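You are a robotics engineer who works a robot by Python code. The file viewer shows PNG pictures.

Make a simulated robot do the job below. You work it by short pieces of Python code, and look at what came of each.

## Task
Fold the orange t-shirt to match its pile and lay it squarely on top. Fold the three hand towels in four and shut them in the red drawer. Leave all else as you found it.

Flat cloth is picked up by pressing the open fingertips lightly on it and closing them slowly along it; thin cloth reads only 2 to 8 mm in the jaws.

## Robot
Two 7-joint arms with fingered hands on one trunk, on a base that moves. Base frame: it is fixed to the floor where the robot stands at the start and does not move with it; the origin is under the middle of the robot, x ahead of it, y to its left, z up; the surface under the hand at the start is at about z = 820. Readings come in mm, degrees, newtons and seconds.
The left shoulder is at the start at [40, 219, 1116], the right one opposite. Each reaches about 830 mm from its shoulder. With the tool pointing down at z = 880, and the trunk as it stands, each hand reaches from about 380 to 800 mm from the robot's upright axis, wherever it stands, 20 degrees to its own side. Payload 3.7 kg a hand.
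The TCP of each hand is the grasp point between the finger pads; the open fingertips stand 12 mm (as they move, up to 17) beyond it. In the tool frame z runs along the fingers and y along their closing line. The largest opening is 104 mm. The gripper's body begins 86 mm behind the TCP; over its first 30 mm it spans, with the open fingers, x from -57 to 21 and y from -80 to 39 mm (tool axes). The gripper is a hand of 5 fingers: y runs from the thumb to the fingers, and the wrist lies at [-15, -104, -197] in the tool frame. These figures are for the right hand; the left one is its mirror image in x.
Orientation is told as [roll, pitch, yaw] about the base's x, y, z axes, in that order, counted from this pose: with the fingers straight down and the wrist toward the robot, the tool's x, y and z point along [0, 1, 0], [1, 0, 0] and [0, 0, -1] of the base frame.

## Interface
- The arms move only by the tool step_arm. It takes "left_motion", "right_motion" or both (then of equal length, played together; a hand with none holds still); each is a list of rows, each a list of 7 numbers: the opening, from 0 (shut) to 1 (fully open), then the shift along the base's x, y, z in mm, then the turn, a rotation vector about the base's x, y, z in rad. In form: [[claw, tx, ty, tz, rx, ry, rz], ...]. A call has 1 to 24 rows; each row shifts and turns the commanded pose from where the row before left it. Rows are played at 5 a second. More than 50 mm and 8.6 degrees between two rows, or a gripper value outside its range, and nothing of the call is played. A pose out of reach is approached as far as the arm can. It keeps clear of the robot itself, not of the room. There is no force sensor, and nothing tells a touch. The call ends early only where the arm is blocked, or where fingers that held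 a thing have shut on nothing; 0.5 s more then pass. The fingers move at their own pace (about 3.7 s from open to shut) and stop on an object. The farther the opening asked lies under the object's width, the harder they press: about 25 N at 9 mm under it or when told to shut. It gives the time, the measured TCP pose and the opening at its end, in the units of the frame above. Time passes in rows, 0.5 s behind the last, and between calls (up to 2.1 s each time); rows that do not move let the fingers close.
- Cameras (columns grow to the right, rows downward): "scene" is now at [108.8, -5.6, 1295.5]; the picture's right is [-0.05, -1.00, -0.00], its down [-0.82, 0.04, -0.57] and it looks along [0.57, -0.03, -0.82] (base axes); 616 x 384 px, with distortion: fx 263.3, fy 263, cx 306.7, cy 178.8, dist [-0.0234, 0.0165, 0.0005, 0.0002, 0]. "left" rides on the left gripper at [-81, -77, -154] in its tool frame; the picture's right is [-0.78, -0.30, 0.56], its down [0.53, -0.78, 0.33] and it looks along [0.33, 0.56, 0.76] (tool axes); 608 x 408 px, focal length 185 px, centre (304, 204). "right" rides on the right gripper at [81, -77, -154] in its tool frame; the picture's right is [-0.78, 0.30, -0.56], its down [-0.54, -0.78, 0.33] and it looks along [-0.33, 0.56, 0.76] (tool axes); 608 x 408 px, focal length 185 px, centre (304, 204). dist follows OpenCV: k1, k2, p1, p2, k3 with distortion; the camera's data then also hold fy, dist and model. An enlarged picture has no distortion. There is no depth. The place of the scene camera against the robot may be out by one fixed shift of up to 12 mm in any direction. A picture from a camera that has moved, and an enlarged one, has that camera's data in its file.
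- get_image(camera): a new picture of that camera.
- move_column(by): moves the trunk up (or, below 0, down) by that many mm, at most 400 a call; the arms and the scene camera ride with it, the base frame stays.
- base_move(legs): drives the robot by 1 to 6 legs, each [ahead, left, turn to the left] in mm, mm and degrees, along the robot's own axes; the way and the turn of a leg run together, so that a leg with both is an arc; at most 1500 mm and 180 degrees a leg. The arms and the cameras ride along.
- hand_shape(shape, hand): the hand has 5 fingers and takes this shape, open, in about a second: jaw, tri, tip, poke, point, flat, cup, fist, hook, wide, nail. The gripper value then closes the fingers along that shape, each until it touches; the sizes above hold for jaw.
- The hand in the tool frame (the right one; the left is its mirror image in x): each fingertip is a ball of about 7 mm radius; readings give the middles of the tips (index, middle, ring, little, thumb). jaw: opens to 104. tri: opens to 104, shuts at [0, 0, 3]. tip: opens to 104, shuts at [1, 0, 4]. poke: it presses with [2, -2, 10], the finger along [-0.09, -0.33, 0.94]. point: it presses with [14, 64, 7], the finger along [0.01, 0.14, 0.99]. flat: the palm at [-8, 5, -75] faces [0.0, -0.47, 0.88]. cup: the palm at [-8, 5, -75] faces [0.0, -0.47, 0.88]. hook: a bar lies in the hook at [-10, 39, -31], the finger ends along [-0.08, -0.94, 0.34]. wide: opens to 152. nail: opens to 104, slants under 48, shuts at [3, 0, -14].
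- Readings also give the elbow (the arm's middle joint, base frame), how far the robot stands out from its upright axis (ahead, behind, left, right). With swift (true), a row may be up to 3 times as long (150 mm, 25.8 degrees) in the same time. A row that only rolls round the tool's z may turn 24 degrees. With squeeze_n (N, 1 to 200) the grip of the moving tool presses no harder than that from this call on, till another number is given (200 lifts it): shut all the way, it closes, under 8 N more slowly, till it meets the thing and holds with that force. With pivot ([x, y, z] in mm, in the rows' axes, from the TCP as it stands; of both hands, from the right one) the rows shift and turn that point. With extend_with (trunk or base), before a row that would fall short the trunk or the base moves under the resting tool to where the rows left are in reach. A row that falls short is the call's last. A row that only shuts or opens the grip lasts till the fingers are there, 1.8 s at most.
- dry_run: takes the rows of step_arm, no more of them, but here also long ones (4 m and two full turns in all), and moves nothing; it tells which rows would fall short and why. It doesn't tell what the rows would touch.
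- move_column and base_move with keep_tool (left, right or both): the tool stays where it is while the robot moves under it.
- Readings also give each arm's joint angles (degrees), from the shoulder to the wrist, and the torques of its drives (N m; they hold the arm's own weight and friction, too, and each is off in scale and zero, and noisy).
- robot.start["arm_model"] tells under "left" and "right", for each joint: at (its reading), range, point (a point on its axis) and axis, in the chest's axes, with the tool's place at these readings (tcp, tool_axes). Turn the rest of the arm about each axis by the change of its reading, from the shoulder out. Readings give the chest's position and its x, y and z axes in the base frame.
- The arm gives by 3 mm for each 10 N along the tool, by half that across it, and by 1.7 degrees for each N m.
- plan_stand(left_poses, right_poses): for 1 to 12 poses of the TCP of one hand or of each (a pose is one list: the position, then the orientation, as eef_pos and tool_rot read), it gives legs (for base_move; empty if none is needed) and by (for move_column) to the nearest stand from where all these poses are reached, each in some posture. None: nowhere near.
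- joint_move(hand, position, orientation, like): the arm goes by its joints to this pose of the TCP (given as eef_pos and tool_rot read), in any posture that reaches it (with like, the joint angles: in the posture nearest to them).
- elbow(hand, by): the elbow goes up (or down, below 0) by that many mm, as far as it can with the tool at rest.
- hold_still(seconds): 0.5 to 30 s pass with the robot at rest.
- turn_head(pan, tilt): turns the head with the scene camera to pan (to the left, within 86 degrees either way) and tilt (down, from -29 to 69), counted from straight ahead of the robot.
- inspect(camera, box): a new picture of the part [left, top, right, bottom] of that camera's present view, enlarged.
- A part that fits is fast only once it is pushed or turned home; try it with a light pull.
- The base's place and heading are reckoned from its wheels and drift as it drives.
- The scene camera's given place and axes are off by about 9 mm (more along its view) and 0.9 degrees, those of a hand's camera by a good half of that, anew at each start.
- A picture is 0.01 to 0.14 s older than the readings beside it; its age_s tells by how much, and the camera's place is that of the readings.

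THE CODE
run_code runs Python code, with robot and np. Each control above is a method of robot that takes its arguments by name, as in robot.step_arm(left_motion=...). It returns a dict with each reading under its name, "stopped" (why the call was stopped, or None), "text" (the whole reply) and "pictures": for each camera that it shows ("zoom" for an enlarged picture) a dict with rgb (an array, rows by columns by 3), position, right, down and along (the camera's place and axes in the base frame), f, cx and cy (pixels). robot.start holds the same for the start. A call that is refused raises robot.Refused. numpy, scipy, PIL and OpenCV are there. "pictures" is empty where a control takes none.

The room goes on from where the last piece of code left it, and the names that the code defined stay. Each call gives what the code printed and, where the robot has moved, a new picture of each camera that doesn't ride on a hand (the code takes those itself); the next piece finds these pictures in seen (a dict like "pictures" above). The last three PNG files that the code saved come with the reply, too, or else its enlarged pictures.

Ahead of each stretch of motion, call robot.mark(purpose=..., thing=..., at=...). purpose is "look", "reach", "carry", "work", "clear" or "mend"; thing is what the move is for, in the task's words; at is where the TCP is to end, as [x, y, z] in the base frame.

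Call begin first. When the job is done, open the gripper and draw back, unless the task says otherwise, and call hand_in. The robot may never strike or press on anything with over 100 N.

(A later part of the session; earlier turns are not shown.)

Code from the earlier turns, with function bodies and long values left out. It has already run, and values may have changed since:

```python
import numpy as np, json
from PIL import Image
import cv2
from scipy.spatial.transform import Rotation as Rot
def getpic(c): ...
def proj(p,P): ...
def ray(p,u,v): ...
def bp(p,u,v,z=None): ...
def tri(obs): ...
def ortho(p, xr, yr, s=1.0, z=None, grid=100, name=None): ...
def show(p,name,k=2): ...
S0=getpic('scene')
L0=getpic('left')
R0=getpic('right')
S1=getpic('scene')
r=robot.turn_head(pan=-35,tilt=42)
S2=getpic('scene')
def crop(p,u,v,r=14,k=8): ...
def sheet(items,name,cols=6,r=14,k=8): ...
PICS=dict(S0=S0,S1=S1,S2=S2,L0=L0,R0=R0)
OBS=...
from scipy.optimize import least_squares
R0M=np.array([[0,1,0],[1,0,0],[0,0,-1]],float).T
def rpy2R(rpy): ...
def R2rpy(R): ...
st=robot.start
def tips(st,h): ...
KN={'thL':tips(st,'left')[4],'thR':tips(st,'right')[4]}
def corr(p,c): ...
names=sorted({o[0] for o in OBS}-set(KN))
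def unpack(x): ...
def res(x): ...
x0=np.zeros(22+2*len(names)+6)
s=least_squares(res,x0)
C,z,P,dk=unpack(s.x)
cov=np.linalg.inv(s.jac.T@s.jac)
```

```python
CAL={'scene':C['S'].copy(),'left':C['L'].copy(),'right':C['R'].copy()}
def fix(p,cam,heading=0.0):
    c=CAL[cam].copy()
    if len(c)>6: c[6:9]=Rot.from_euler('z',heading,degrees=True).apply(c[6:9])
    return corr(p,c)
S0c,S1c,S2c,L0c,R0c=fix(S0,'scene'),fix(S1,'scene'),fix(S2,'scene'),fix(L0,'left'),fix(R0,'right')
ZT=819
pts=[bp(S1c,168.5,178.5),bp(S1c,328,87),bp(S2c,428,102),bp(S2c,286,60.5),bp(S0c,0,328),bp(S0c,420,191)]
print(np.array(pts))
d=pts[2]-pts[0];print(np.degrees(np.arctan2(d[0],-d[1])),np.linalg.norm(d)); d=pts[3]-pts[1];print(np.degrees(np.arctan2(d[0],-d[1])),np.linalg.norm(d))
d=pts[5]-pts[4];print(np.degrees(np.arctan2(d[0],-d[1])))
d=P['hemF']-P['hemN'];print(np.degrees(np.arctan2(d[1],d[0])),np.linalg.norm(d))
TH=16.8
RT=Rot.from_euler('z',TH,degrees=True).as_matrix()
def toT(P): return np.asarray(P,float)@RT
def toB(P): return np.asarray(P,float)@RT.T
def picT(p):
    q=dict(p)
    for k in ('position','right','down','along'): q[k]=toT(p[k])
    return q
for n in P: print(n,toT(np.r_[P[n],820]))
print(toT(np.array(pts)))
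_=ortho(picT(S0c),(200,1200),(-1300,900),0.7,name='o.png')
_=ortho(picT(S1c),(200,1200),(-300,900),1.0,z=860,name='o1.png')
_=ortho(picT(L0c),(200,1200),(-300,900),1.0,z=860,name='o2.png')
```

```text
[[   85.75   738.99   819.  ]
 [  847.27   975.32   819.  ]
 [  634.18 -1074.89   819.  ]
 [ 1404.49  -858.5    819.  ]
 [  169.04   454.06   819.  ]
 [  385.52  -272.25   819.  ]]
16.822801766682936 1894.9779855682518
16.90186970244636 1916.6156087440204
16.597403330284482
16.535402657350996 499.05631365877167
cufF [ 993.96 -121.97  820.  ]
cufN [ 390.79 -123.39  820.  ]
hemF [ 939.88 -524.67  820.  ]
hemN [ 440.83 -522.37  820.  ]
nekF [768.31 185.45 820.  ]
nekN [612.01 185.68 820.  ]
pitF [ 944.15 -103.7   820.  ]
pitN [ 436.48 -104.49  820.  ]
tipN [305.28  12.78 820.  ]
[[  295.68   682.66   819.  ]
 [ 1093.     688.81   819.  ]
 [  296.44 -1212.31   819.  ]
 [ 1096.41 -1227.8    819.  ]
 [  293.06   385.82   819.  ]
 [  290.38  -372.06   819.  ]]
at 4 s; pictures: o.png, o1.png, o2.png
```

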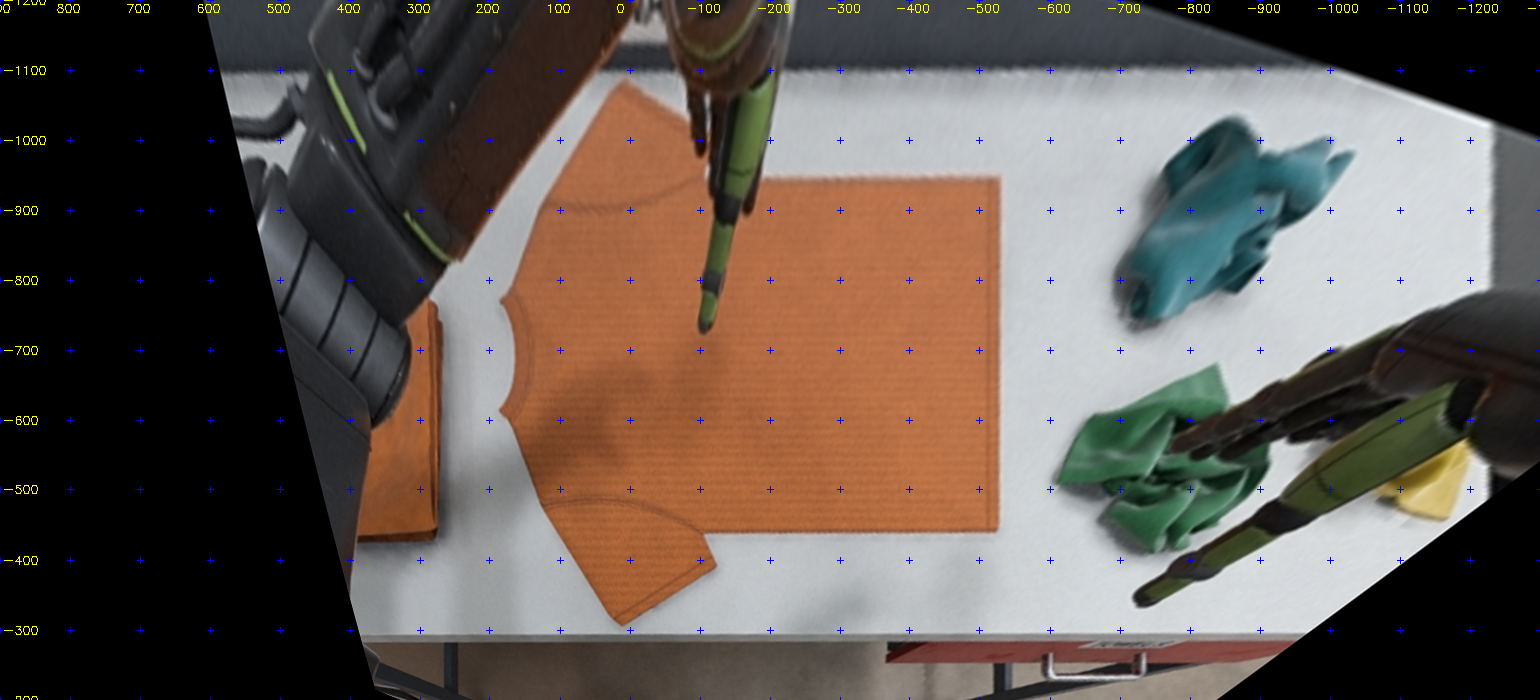

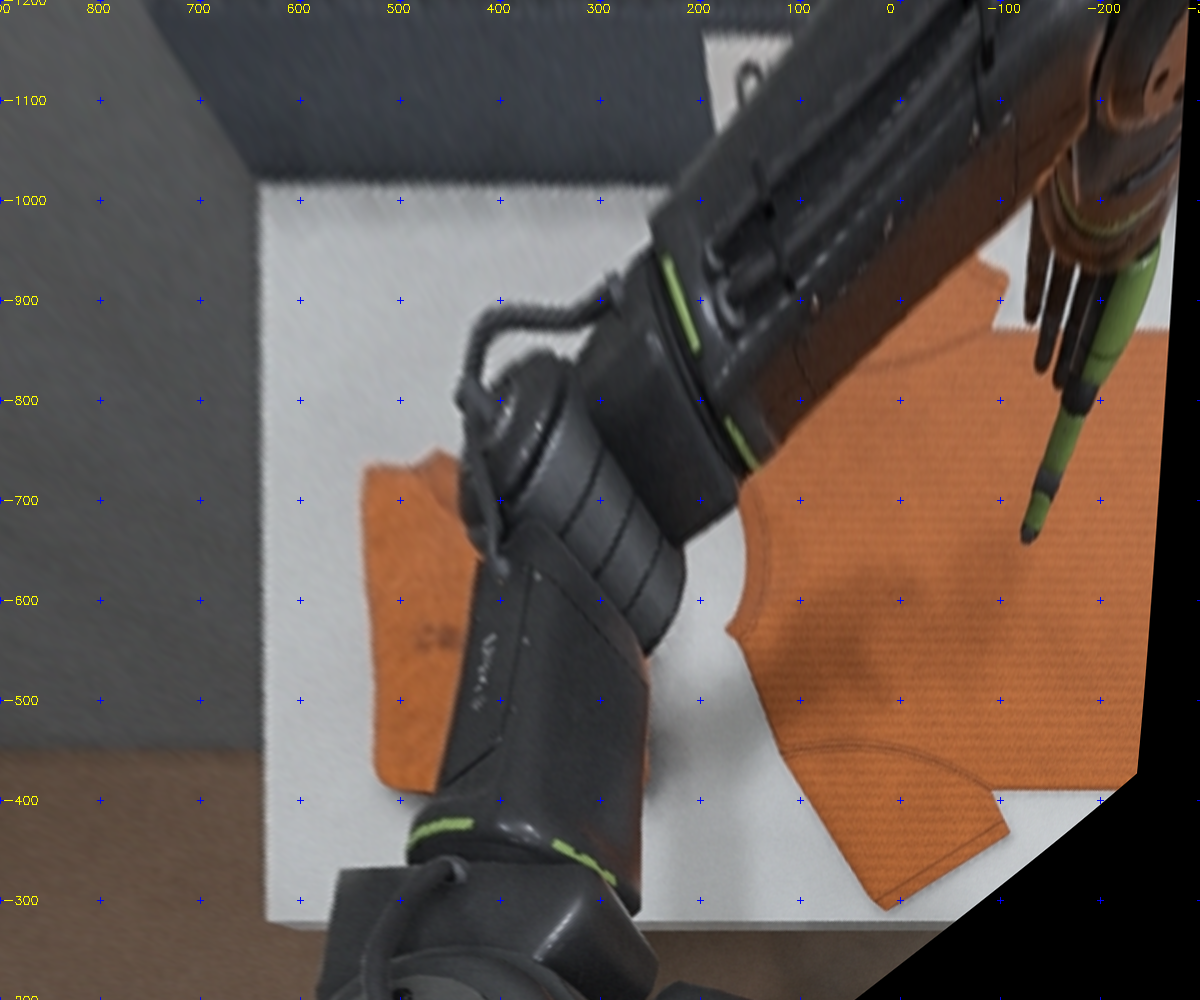

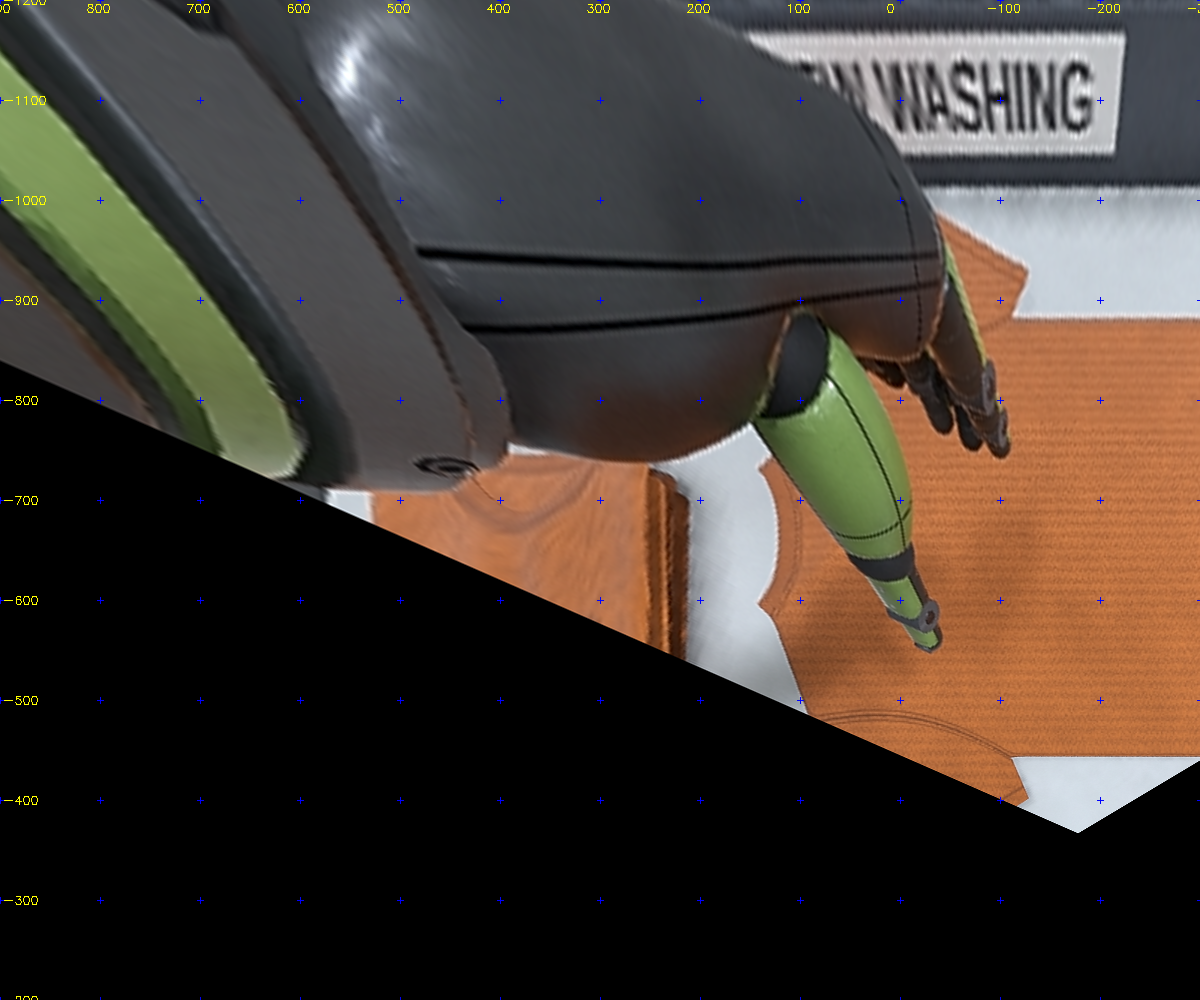

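```python
z=robot.inspect(camera='left',box=[100,290,276,408])['pictures']['zoom']; Image.fromarray(z['rgb']).resize((1216,816),Image.LANCZOS).save('z.png'); ZL=z
z=robot.inspect(camera='right',box=[0,250,235,408])['pictures']['zoom']; Image.fromarray(z['rgb']).resize((1216,816),Image.LANCZOS).save('z2.png')
z=robot.inspect(camera='scene',box=[290,110,450,260])['pictures']['zoom']; Image.fromarray(z['rgb']).resize((1232,770),Image.LANCZOS).save('z3.png'); ZD=z
print({k:v for k,v in z.items() if k!='rgb'})
```

```text
{'position': array([ 106. ,  -60.3, 1316.7]), 'right': array([-0.57, -0.82,  0.  ]), 'down': array([-0.55,  0.39, -0.74]), 'along': array([ 0.61, -0.43, -0.67]), 'f': 670.6, 'cx': 145.6, 'cy': 176.7, 'age_s': 0.048}
at 4 s; pictures: z.png, z2.png, z3.png
```

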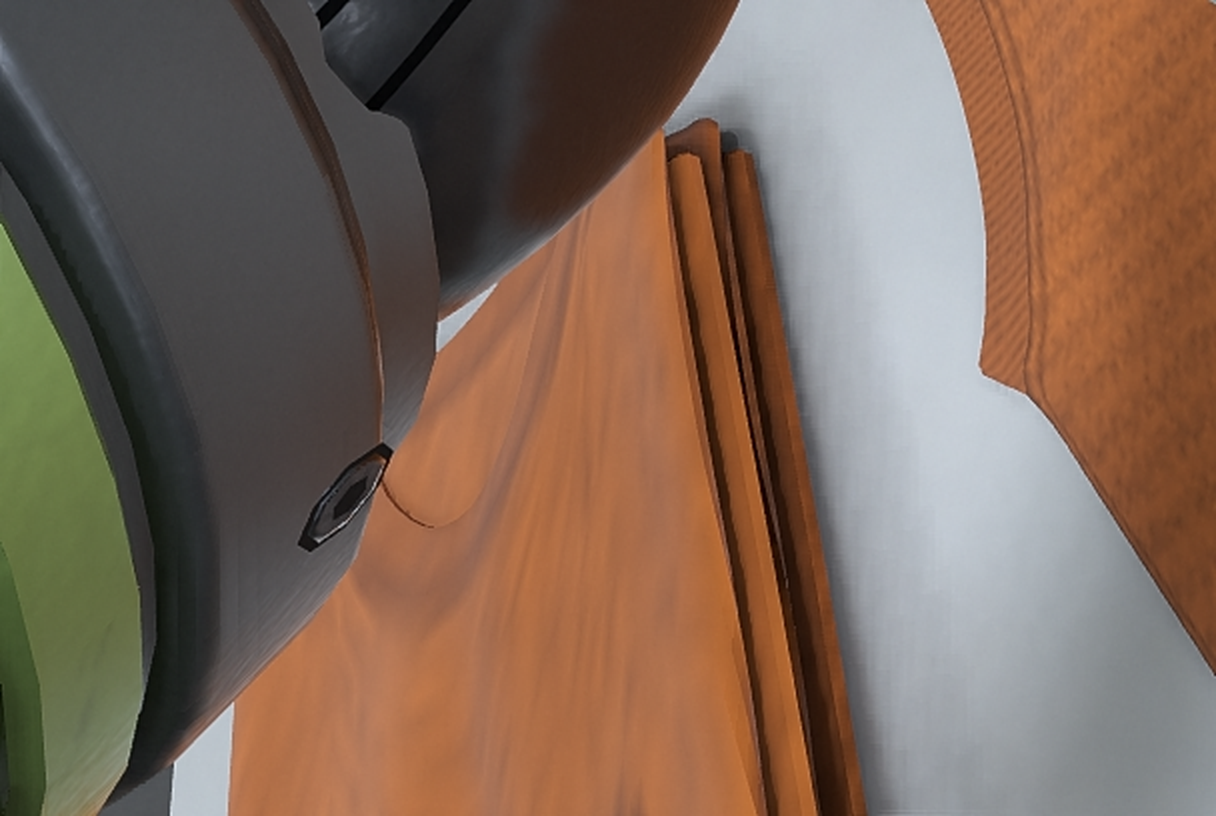

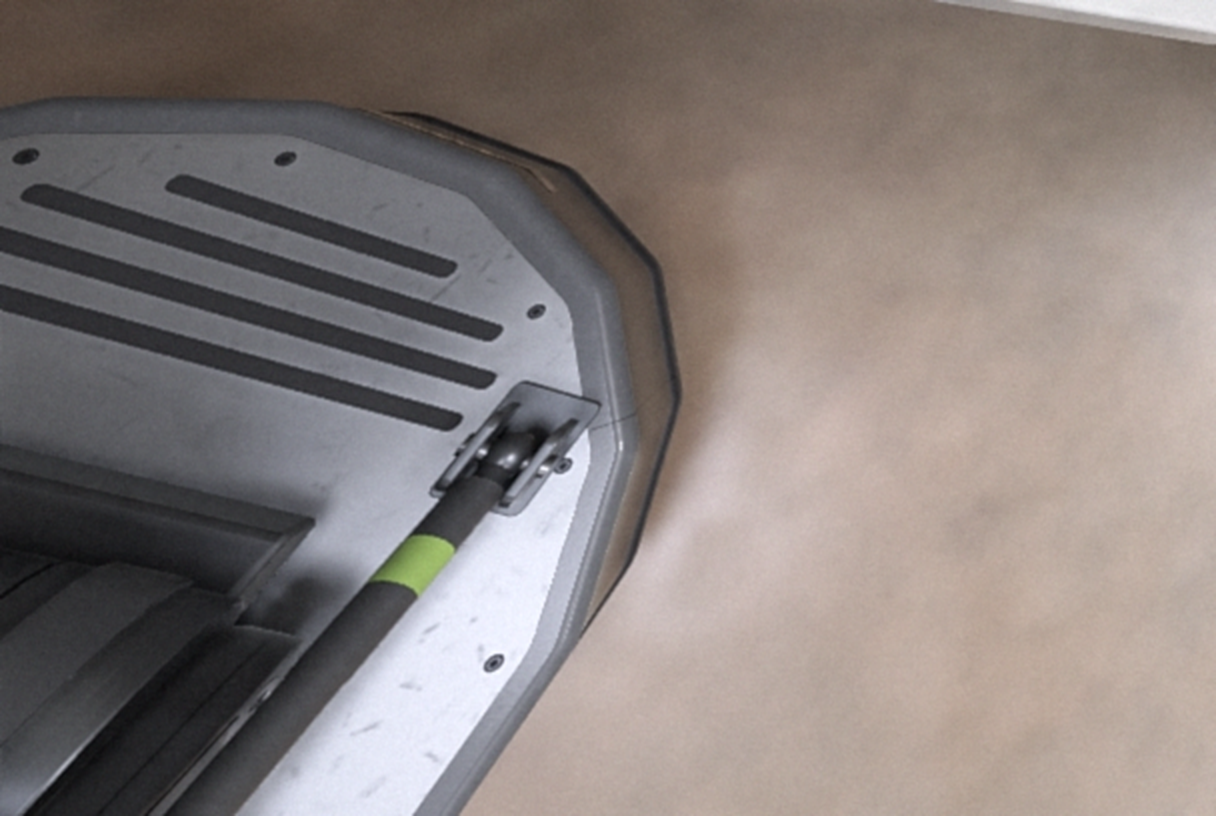

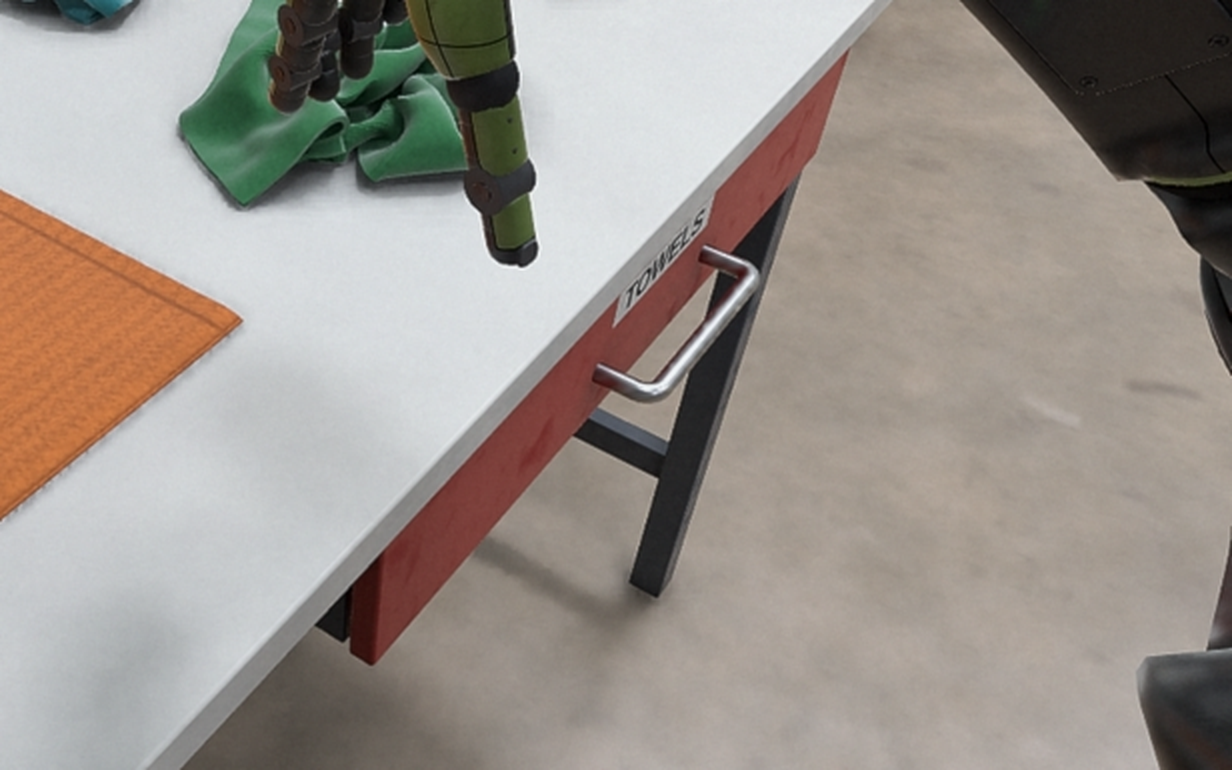

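```python
def cropbox(p,box,k,name=None,step=10):
    l,t,r,b=box; M=np.array([[k,0,-l*k],[0,k,-t*k]],float)
    o=cv2.warpAffine(p['rgb'],M,(int((r-l)*k),int((b-t)*k)),flags=cv2.INTER_CUBIC)
    for u in range(int(np.ceil(l/step))*step,r,step):
        c=int((u-l)*k); cv2.line(o,(c,0),(c,6),(255,255,0),1); cv2.putText(o,str(u),(c-12,18),cv2.FONT_HERSHEY_SIMPLEX,0.35,(255,255,0),1)
    for v in range(int(np.ceil(t/step))*step,b,step):
        c=int((v-t)*k); cv2.line(o,(0,c),(6,c),(255,255,0),1); cv2.putText(o,str(v),(8,c+4),cv2.FONT_HERSHEY_SIMPLEX,0.35,(255,255,0),1)
    if name: Image.fromarray(o).save(name)
    return o
cropbox(S0,(10,100,130,260),6,'a.png')
ZLc=picT(fix(ZL,'left'))
ims=[]
for z in (820,845,860,875):
    a=ortho(picT(S0c),(380,800),(200,420),1.4,z=z,grid=50); b=ortho(ZLc,(380,800),(200,420),1.4,z=z,grid=50)
    ims.append(np.vstack([a,b]))
Image.fromarray(np.hstack(ims)).save('b.png')
```

```text
at 4 s; pictures: a.png, b.png
```

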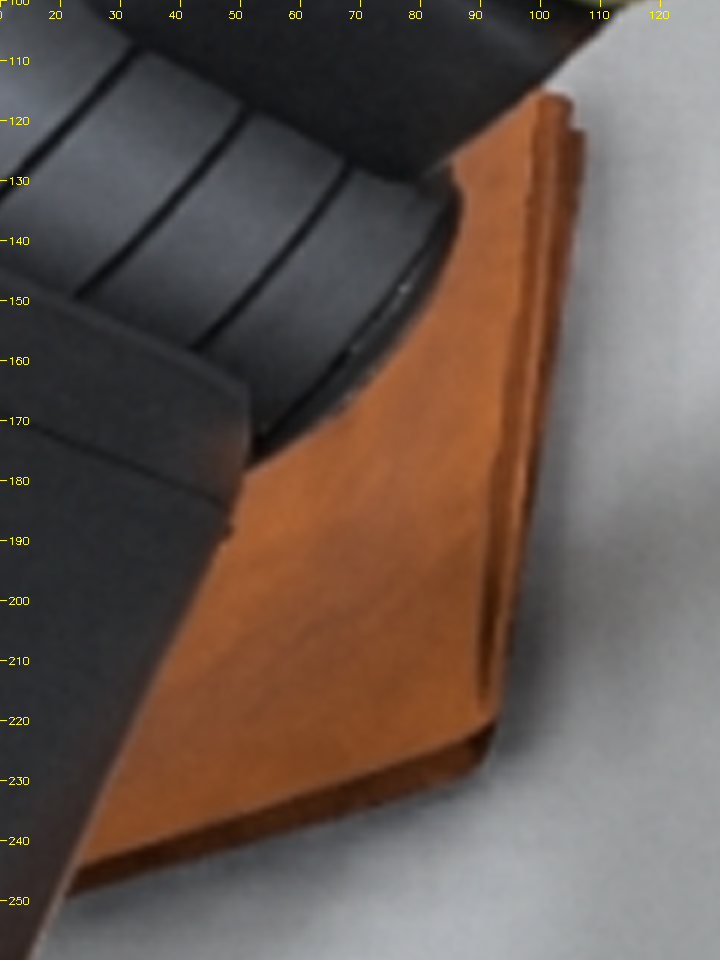

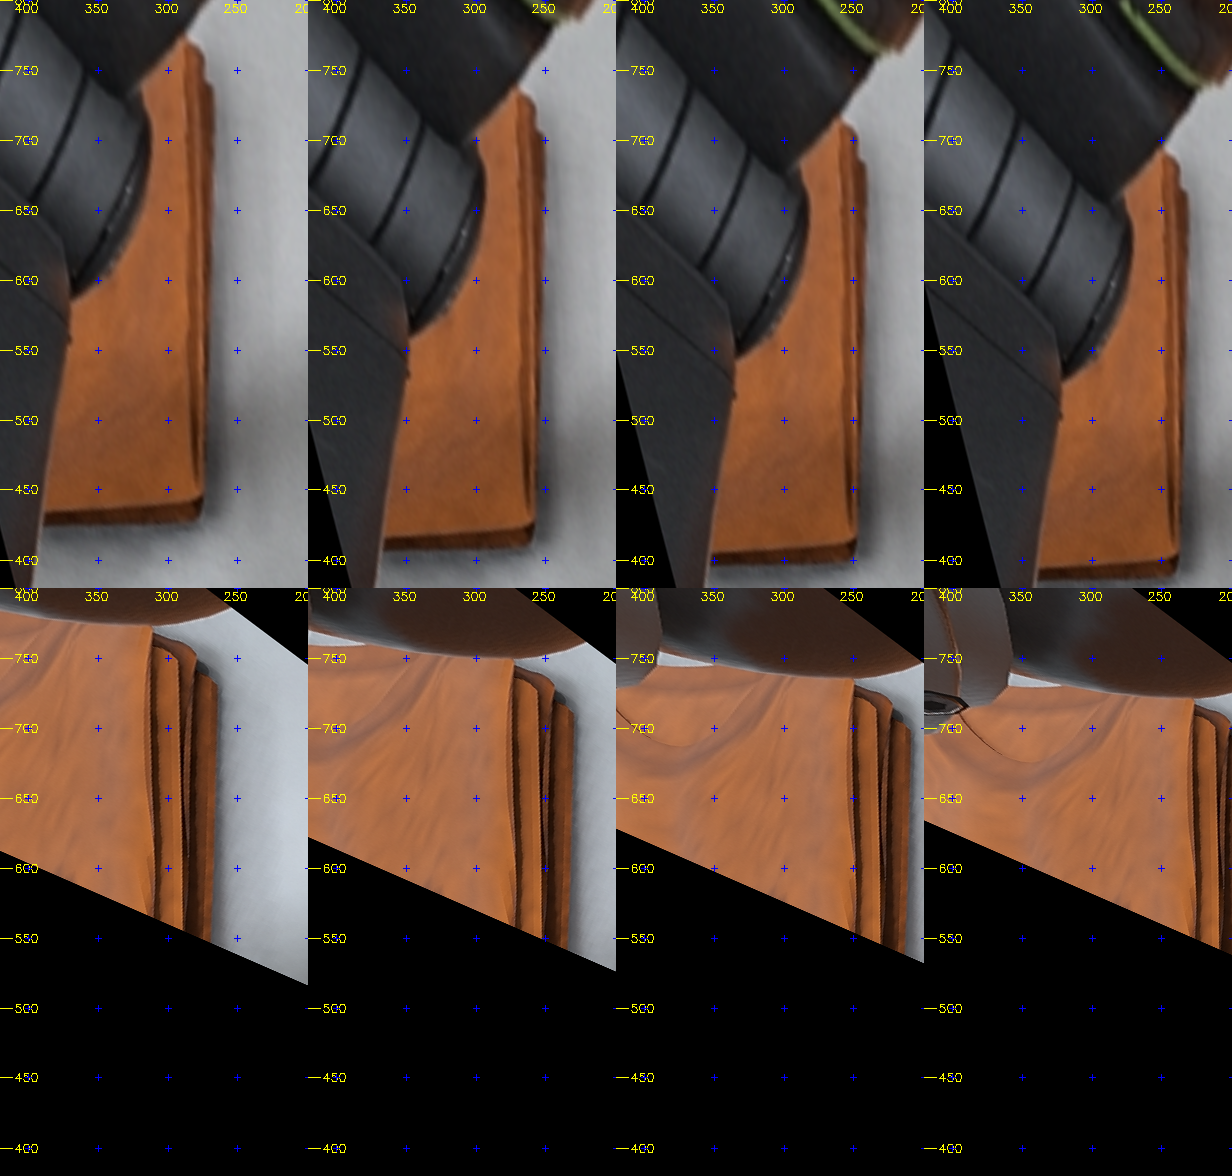

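```python
from scipy.interpolate import PchipInterpolator, CubicSpline
from scipy.spatial.transform import Slerp
ST={'r':r}
CMD={}
def Rz(a): return Rot.from_euler('z',a,degrees=True).as_matrix()
def ori(yaw=0,pitch=0,roll=0):
    # in table frame; pitch<0: fingers point forward (along tool y), roll: about the closing line
    return Rot.from_euler('xyz',[roll,pitch,yaw],degrees=True).as_matrix()@R0M
def meas(h,r=None):
    r=r or ST['r']; return toT(r[h+'_eef_pos']), RT.T@rpy2R(r[h+'_tool_rot'])
def sync(hs=('left','right')):
    for h in hs:
        p,R=meas(h); g=CMD[h][2] if h in CMD else 1.0; CMD[h]=[p,R,g]
def baseT(r=None):
    r=r or ST['r']; x,y,a=r['robot x, y, heading']; q=toT([x,y,0]); return np.array([q[0],q[1],a-TH])
def tipsT(h,r=None):
    r=r or ST['r']; p,R=meas(h,r); return p+np.array(r[h+'_fingertips'])@R.T
def rep(r=None,full=False):
    r=r or ST['r']
    print('t',r['clock'],'stopped:',r['stopped'],'base',baseT(r),'chest z',r['chest position'][2])
    for h in ('left','right'):
        p,R=meas(h,r); e=p-CMD[h][0]
        print(' ',h,'T',p.round(1),'rpy',R2rpy(R).round(1),'err',e.round(1),'w',r[h+'_grip_width'],'tipz',tipsT(h,r)[:,2].round(1),'elb',toT(r[h+'_elbow']).round(0))
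        if full: print('    q',r[h+'_joint angles'],'tq',r[h+'_joint torques'],'tips',r[h+'_fingertips'])
def pic(cam='scene'):
    return picT(fix(getpic(cam),cam,ST['r']['robot x, y, heading'][2]))
def zoom(cam,box):
    return picT(fix(robot.inspect(camera=cam,box=[int(b) for b in box])['pictures']['zoom'],cam,ST['r']['robot x, y, heading'][2]))
def mark(purpose,thing,at): robot.mark(purpose=purpose,thing=thing,at=[float(round(v)) for v in toB(at)])
def fill(h,wps):
    p,R,g=CMD[h]; out=[(np.array(p,float),R,g)]
    for w in wps:
        w=list(w)+[None]*(3-len(w))
        p=np.array(w[0],float) if w[0] is not None else p; R=w[1] if w[1] is not None else R; g=w[2] if w[2] is not None else g
        out.append((p,R,g))
    return out
def plan(left=None,right=None,v=40,w=7.5,n=None,ease=True):
    # same number of waypoints for both hands; smooth path, sampled to rows
    W={h:fill(h,x) for h,x in (('left',left),('right',right)) if x is not None}
    K=len(next(iter(W.values()))); dur=np.zeros(K-1)
    for h,x in W.items():
        assert len(x)==K
        for i in range(K-1):
            dur[i]=max(dur[i],np.linalg.norm(x[i+1][0]-x[i][0])/v,np.degrees(Rot.from_matrix(x[i+1][1]@x[i][1].T).magnitude())/w,0.05)
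    t=np.r_[0,np.cumsum(dur)]; N=n or max(1,int(np.ceil(t[-1]+(1 if ease and t[-1]>2 else 0))))
    tt=np.linspace(0,t[-1],2000)
    dense={}
    for h,x in W.items():
        Pp=np.array([a[0] for a in x]); dense[h]=(PchipInterpolator(t,Pp) if K>2 else (lambda s,Pp=Pp:Pp[0]+np.outer(np.atleast_1d(s)/t[-1],Pp[1]-Pp[0])),Slerp(t,Rot.from_matrix([a[1] for a in x])),[a[2] for a in x])
    cost=np.full(len(tt)-1,1e-6)
    for h,(f,sl,g) in dense.items():
        cost=np.maximum(cost,np.linalg.norm(np.diff(f(tt),axis=0),axis=1)/v); q=sl(tt); cost=np.maximum(cost,np.degrees((q[1:]*q[:-1].inv()).magnitude())/w)
    cum=np.r_[0,np.cumsum(cost)]
    if n is None: N=max(1,int(np.ceil(cum[-1]+(1 if ease and cum[-1]>2 else 0))))
    wt=np.ones(N)
    if ease and N>3: wt[0]=0.6;wt[-1]=0.45
    s=np.interp(np.cumsum(wt)/wt.sum()*cum[-1],cum,tt); s[-1]=t[-1]
    return {h:[(f(np.array([a]))[0],sl(a).as_matrix(),float(np.interp(a,t,g))) for a in s] for h,(f,sl,g) in dense.items()}
def rows(h,seq,start=None):
    p,R,g=start or CMD[h]; out=[]
    for p2,R2,g2 in seq:
        out.append([float(np.clip(g2,0,1))]+[float(a) for a in toB(p2-p)]+[float(a) for a in toB(Rot.from_matrix(R2@R.T).as_rotvec())]); p,R=p2,R2
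    return out
def play(pl,quiet=False,**kw):
    N=len(next(iter(pl.values()))); k=int(np.ceil(N/24)); m=int(np.ceil(N/k))
    for i in range(0,N,m):
        a={h+'_motion':rows(h,s[i:i+m]) for h,s in pl.items()}
        r=robot.step_arm(**a,**kw); ST['r']=r
        for h,s in pl.items(): CMD[h]=list(s[min(i+m,N)-1])
        if r['stopped']:
            print('STOPPED',r['stopped'],'| chunk',i,'of',N); print(r['text'][:600]); rep(); return False
    if not quiet: rep()
    return True
def go(left=None,right=None,v=40,w=7.5,n=None,ease=True,quiet=False,**kw): return play(plan(left,right,v,w,n,ease),quiet,**kw)
def dry(left=None,right=None):
    a={h+'_motion':rows(h,fill(h,x)[1:]) for h,x in (('left',left),('right',right)) if x is not None}
    r=robot.dry_run(**a); print(r['text'][:900]); return r
def leg(X,Y,A,frm=None):
    b=baseT() if frm is None else frm; th=A-b[2]; d=Rz(-b[2]-th/2)@np.array([X-b[0],Y-b[1],0]); k=np.sinc(np.radians(th)/2/np.pi)
    return [float(d[0]/k),float(d[1]/k),float(th)]
def drive(*tg,**kw):
    L=[];b=baseT()
    for t in tg: L.append(leg(*t,frm=b)); b=np.array(t,float)
    ST['r']=robot.base_move(legs=L,**kw); sync(); rep()
def head(pan,tilt): ST['r']=robot.turn_head(pan=pan,tilt=tilt)
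sync(); rep(full=True)
# own kinematics
AM=robot.start['arm_model']
def fk(h,q,allp=False):
    m=AM[h]; T=np.eye(4); pts=[]
    for i in range(7):
        a=np.array(m['axis'][i]);a=a/np.linalg.norm(a);p=np.array(m['point'][i]); pts.append(T[:3,:3]@p+T[:3,3])
        R=Rot.from_rotvec(a*np.radians(q[i]-m['at'][i])).as_matrix(); E=np.eye(4);E[:3,:3]=R;E[:3,3]=p-R@p; T=T@E
    P=T[:3,:3]@np.array(m['tcp'])+T[:3,3]; R=T[:3,:3]@np.array(m['tool_axes']).T
    return (P,R,np.array(pts)) if allp else (P,R)
def ik(h,p,R,base,q0=None,cz=None,reg=0.02):
    cz=ST['r']['chest position'][2] if cz is None else cz
    Rb=Rz(base[2]); pc=Rb.T@(np.array(p,float)-[base[0],base[1],cz])-[3,0,0]; Rc=Rb.T@R
    q0=np.array(ST['r'][h+'_joint angles'] if q0 is None else q0,float); lo,hi=np.array(AM[h]['range']).T; lo=lo+2;hi=hi-2
    def f(q):
        P,Q=fk(h,q); return np.r_[P-pc,np.degrees(Rot.from_matrix(Q@Rc.T).as_rotvec())*3,(q-q0)*reg]
    s=least_squares(f,np.clip(q0,lo+.1,hi-.1),bounds=(lo,hi)); P,Q,pts=fk(h,s.x,True)
    return s.x,np.linalg.norm(s.fun[:6]),pts@Rb.T+[base[0],base[1],cz]
def chk(h,poses,base,cz=None,q0=None):
    q=q0
    for p,R in poses:
        q,e,pts=ik(h,p,R,base,q,cz); print('  ',h,np.round(p),'err %.1f'%e,q.round(0),'elb',pts[3].round(0))
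    return q
b=(-190,-250,0)
chk('left',[((330,5,832),ori(-15)),((105,5,870),ori(-15)),((325,5,1030),ori(-15)),((545,5,845),ori(-15))],b)
chk('right',[((462,-500,832),ori(30)),((237,-500,860),ori(30)),((325,-500,910),ori(30)),((413,-500,845),ori(30))],b)
```

```text
t 3.7 stopped: None base [ -1.14   1.07 -16.6 ] chest z 1115.0
  left T [ 579.9 -103.   977.9] rpy [  0.1  -0.2 -16.8] err [0. 0. 0.] w 103.6 tipz [975.5 974.2 977.7 997.8 975.7] elb [ 414.  202. 1056.]
    q [76.7, 20.3, -59.4, 89.5, 43.2, -95.0, 53.8] tq [17.42, 0.37, 5.63, 1.26, -0.78, 0.51, 0.03] tips [[-6.5, 58.0, 2.6], [11.0, 58.0, 3.9], [27.9, 60.6, 0.5], [42.5, 57.1, -19.6], [0.4, -58.9, 2.0]]
  right T [ 285.4 -427.4 1040.6] rpy [ -0.2   0.4 -17.2] err [0. 0. 0.] w 103.7 tipz [1037.8 1035.4 1040.8 1059.1 1039.3] elb [  -9. -533. 1055.]
    q [50.6, 68.7, -14.0, 127.8, 73.6, -103.4, 41.2] tq [8.88, 6.19, 4.15, 0.07, -0.39, 0.52, 0.0] tips [[5.4, 58.6, 2.4], [-10.7, 59.0, 4.8], [-28.5, 59.9, -0.5], [-43.3, 56.9, -18.7], [-0.6, -59.8, 1.7]]
   left [330   5 832] err 0.0 [ 54.  58. -60. 106.  54. -61.  32.] elb [   2.  230. 1016.]
   left [105   5 870] err 36.7 [ 52.  93. -65. 142.  66. -51.  40.] elb [-145.  288. 1120.]
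   left [ 325    5 1030] err 0.0 [ 84.  58. -61. 106.  75. -82.  30.] elb [  30.  231. 1107.]
   left [545   5 845] err 0.1 [ 78.  17. -64.  22.  74. -52. -15.] elb [ 152.   46. 1061.]
   right [ 462 -500  832] err 0.0 [ 57.  30. -37.  62.  59. -67. -18.] elb [  92. -617.  978.]
   right [ 237 -500  860] err 0.0 [ 27.  64. -28. 124.  63. -68.  14.] elb [ -69. -748.  992.]
   right [ 325 -500  910] err 0.0 [ 47.  51. -32. 105.  65. -79.   6.] elb [  12. -707.  986.]
   right [ 413 -500  845] err 0.0 [ 51.  39. -38.  80.  60. -70.  -8.] elb [  58. -656.  970.]
at 4 s; pictures: none, as the robot has not moved
```

```python
mark('reach','orange t-shirt',(343,5,900))
drive((-170,-250,0))
head(0,45)
S3=pic(); show(S3,'s.png'); _=ortho(S3,(200,1200),(-1100,700),0.8,name='o.png')
```

```text
t 6.2 stopped: None base [-170.78 -250.11   -0.3 ] chest z 1115.1
  left T [ 412.1 -185.7  978.3] rpy [ 0.2 -0.3 -0.4] err [0. 0. 0.] w 103.6 tipz [976.  974.7 978.2 998.3 976. ] elb [ 168.   61. 1056.]
  right T [ 221.4 -579.6 1040.3] rpy [-0.2  0.4 -0.8] err [0. 0. 0.] w 103.7 tipz [1037.5 1035.1 1040.5 1058.8 1039. ] elb [ -32. -763. 1055.]
at 8 s; pictures: scene, s.png, o.png
```

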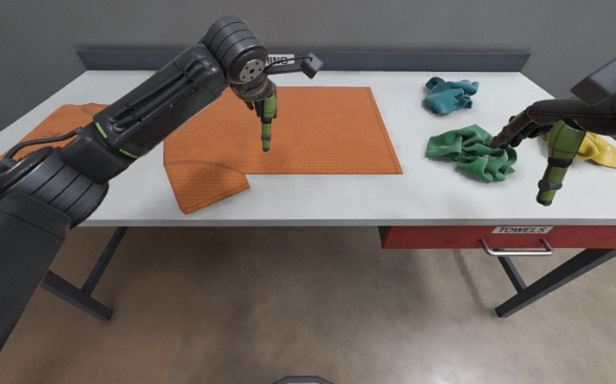

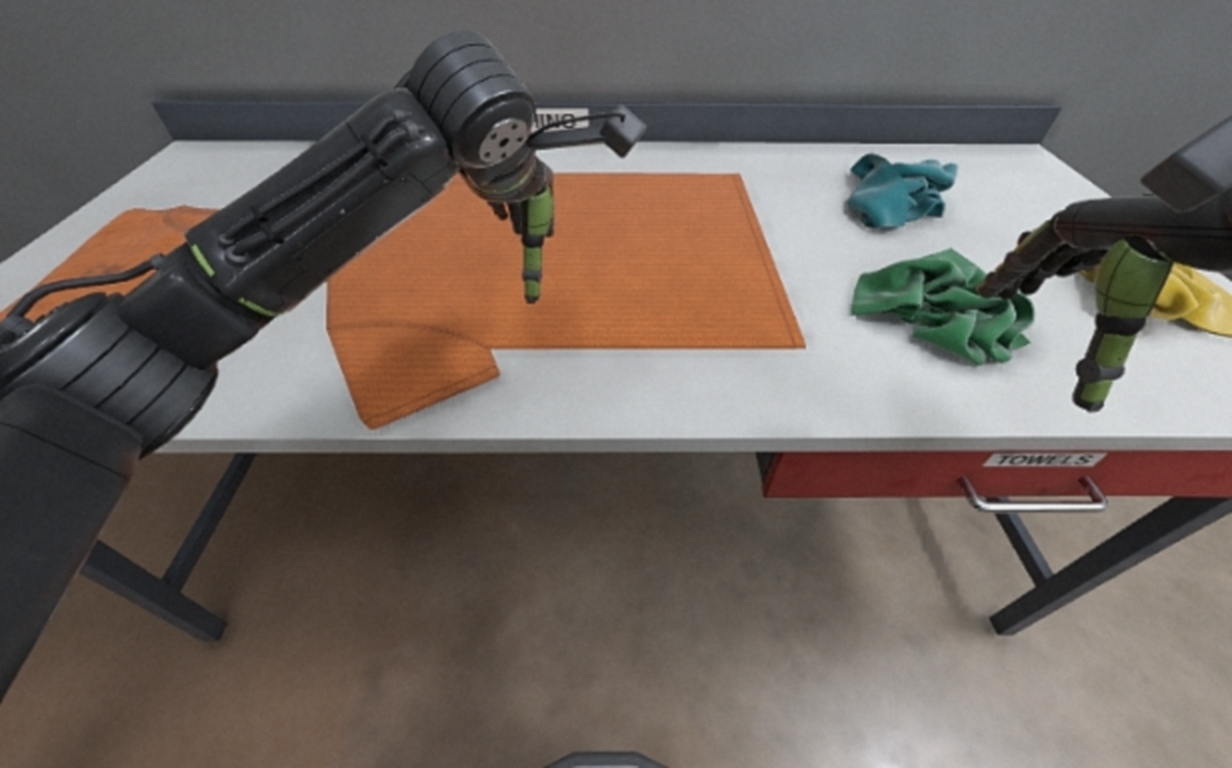

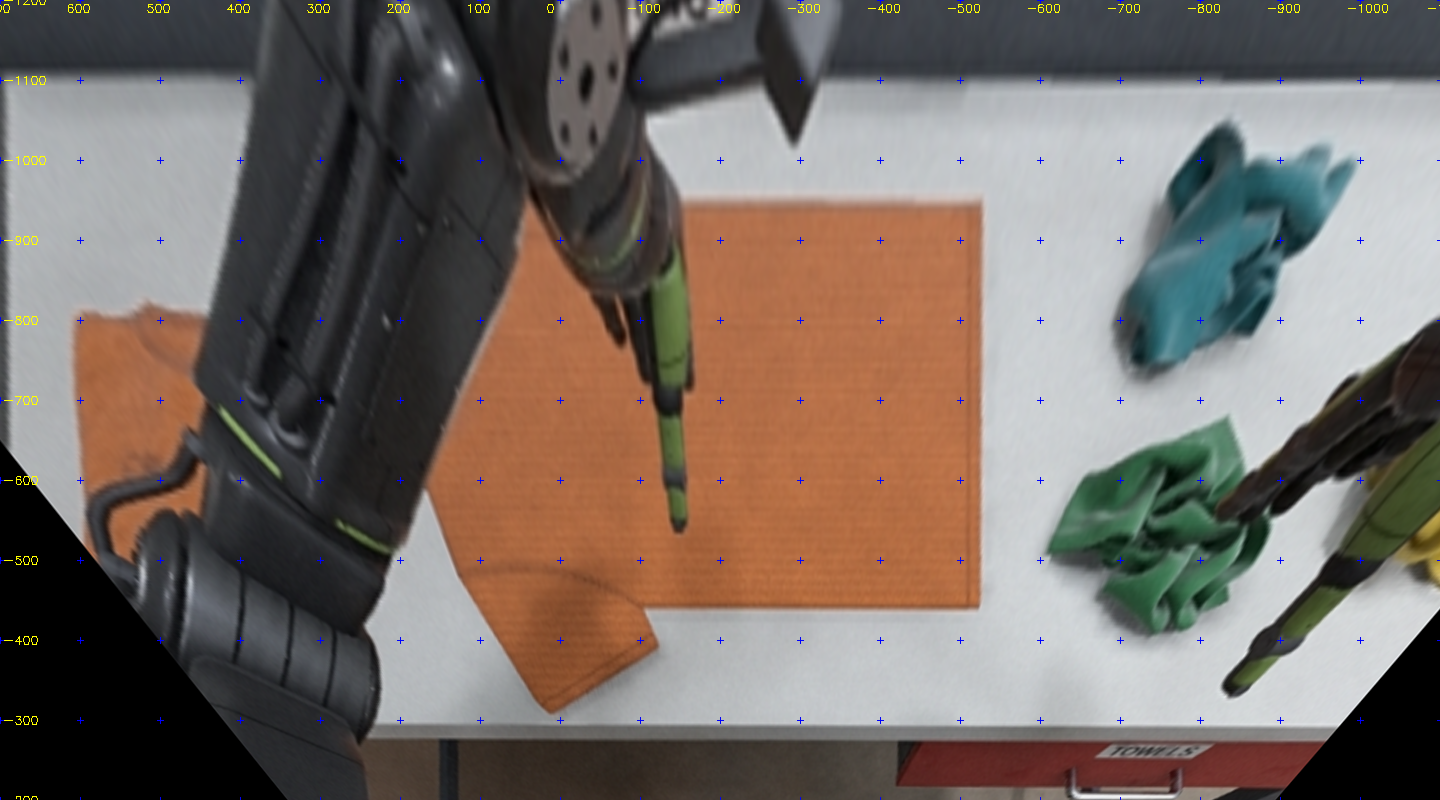

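```python
mark('reach','orange t-shirt: near sleeve tip and hem corner',(338,6,850))
go(left=[((350,-20,900),ori(-12),0.4),((338,6,850),ori(-12),0.33)],right=[((440,-510,920),ori(35),0.4),((468,-499,850),ori(40),0.33)])
ST['r']=robot.hold_still(seconds=1.0); rep(full=True)
L=pic('left');R=pic('right');show(L,'l.png');show(R,'r.png')
```

```text
t 10.8 stopped: None base [-170.78 -250.11   -0.3 ] chest z 1115.9
  left T [337.6   7.5 851.7] rpy [ -0.3  -0.1 -11.8] err [-0.4  1.5  1.7] w 33.1 tipz [847.8 847.2 852.2 862.8 848.5] elb [  14.  232. 1009.]
  right T [ 467.4 -496.8  851.7] rpy [-0.3  0.  39.7] err [-0.6  2.2  1.7] w 33.7 tipz [848.2 848.4 851.5 863.7 848.6] elb [ 111. -625.  988.]
t 11.8 stopped: None base [-170.78 -250.11   -0.3 ] chest z 1115.9
  left T [337.7   7.5 851.5] rpy [ -0.3   0.  -11.8] err [-0.3  1.5  1.5] w 33.1 tipz [847.5 846.9 852.  862.6 848.3] elb [  14.  232. 1009.]
    q [49.0, 58.6, -50.8, 110.7, 52.0, -67.7, 34.5] tq [11.94, 4.95, 6.4, 1.43, -0.52, 0.66, 0.07] tips [[-5.7, 24.1, 4.0], [10.6, 24.6, 4.5], [26.6, 25.0, -0.6], [41.9, 27.1, -11.3], [0.3, -25.0, 3.2]]
  right T [ 467.4 -497.   851.5] rpy [-0.3  0.  39.7] err [-0.6  2.   1.5] w 33.7 tipz [848.  848.2 851.3 863.5 848.4] elb [ 111. -625.  988.]
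    q [59.2, 31.4, -37.9, 62.6, 66.1, -71.3, -27.3] tq [18.15, 2.72, 3.69, 4.09, 0.36, 0.61, 0.06] tips [[5.5, 24.6, 3.5], [-11.2, 24.7, 3.4], [-26.8, 23.4, 0.3], [-42.4, 27.8, -11.8], [0.2, -25.1, 3.1]]
at 12 s; pictures: scene, l.png, r.png
```

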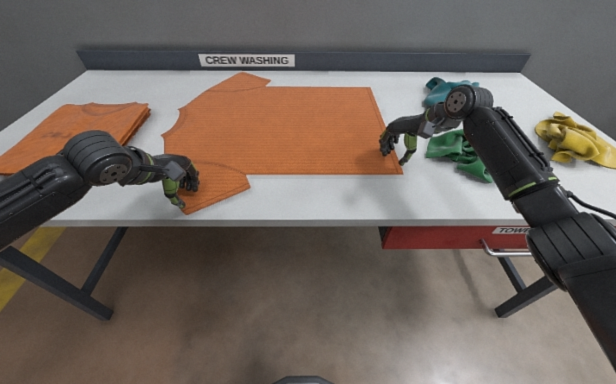

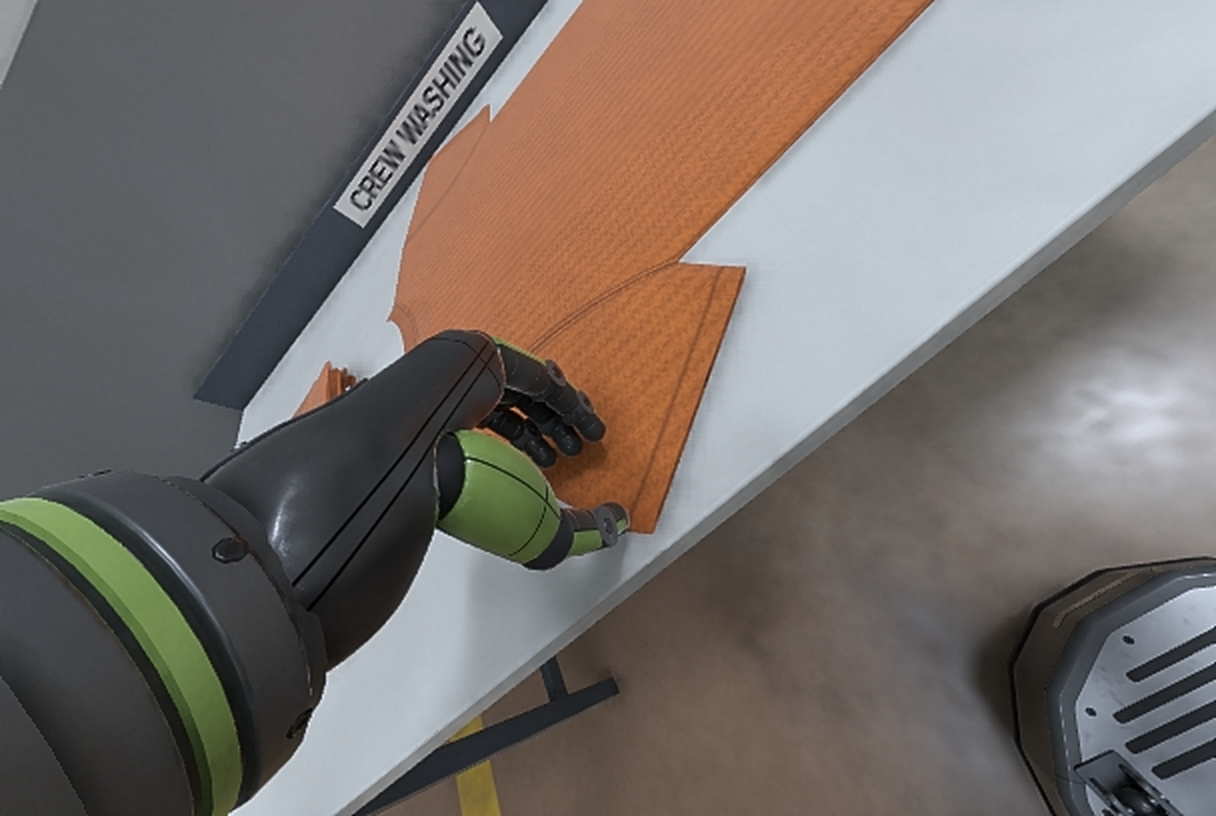

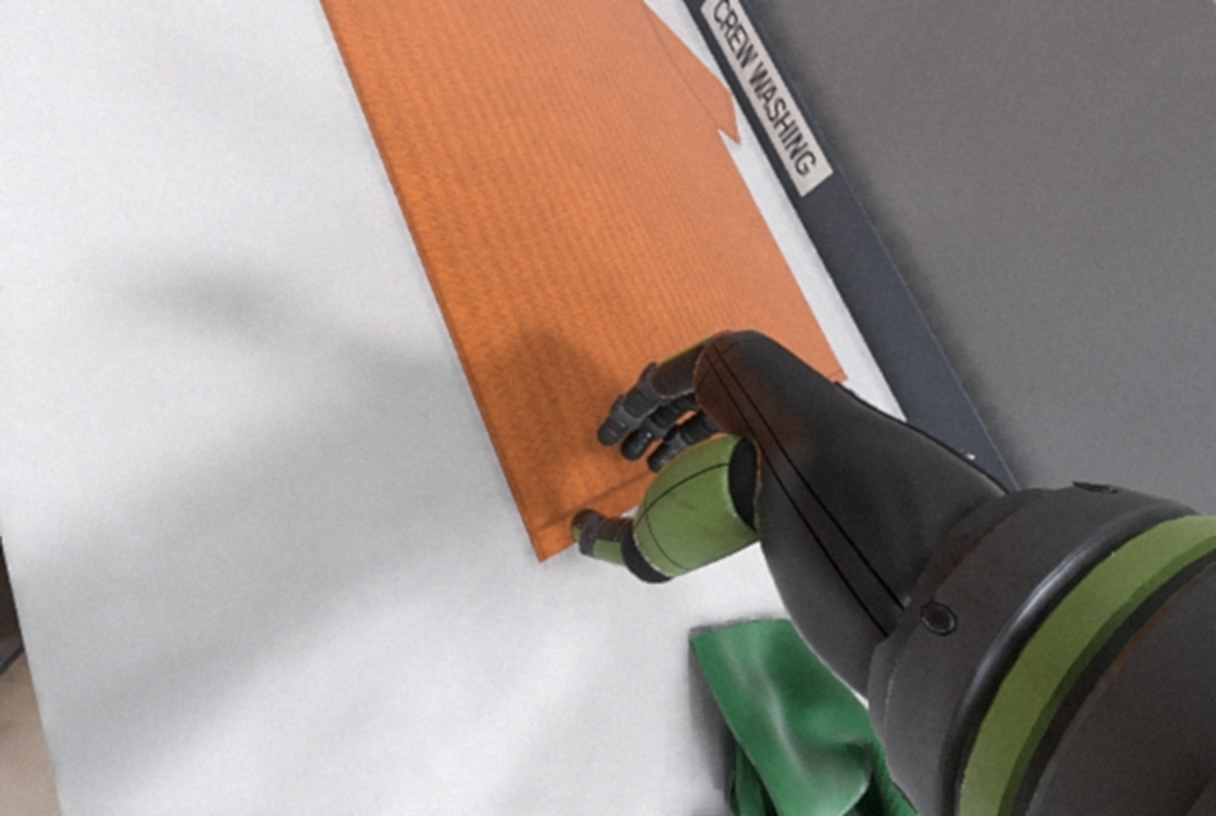

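```python
ZP=zoom('scene',[0,85,170,190]); show(ZP,'z.png')
S4=pic()
a=ortho(ZP,(380,820),(200,640),1.5,z=850,grid=50)
def markpts(im,pts,xr,yr,s,col=(0,255,0),rad=4):
    for q in pts: cv2.circle(im,(int(round((yr[1]-q[1])*s)),int(round((xr[1]-q[0])*s))),rad,col,1)
    return im
b=markpts(ortho(L,(270,490),(-110,110),3,z=820,grid=50),tipsT('left'),(270,490),(-110,110),3,rad=20)
c=markpts(ortho(R,(380,600),(-600,-380),3,z=820,grid=50),tipsT('right'),(380,600),(-600,-380),3,rad=20)
Image.fromarray(np.hstack([a,b,c])).save('o.png')
print(tri([(L,372.5,133.5),(S4,249,187.5)]), tri([(R,270,280.5),(S4,402.5,174)]))
```

```text
(array([ 386.03, -122.89,  828.35]), [np.float64(1.9048894712043571), np.float64(1.9048894712044384)]) (array([ 432.42, -518.67,  826.06]), [np.float64(0.6802744225567883), np.float64(0.6802744225566225)])
at 12 s; pictures: z.png, o.png
```

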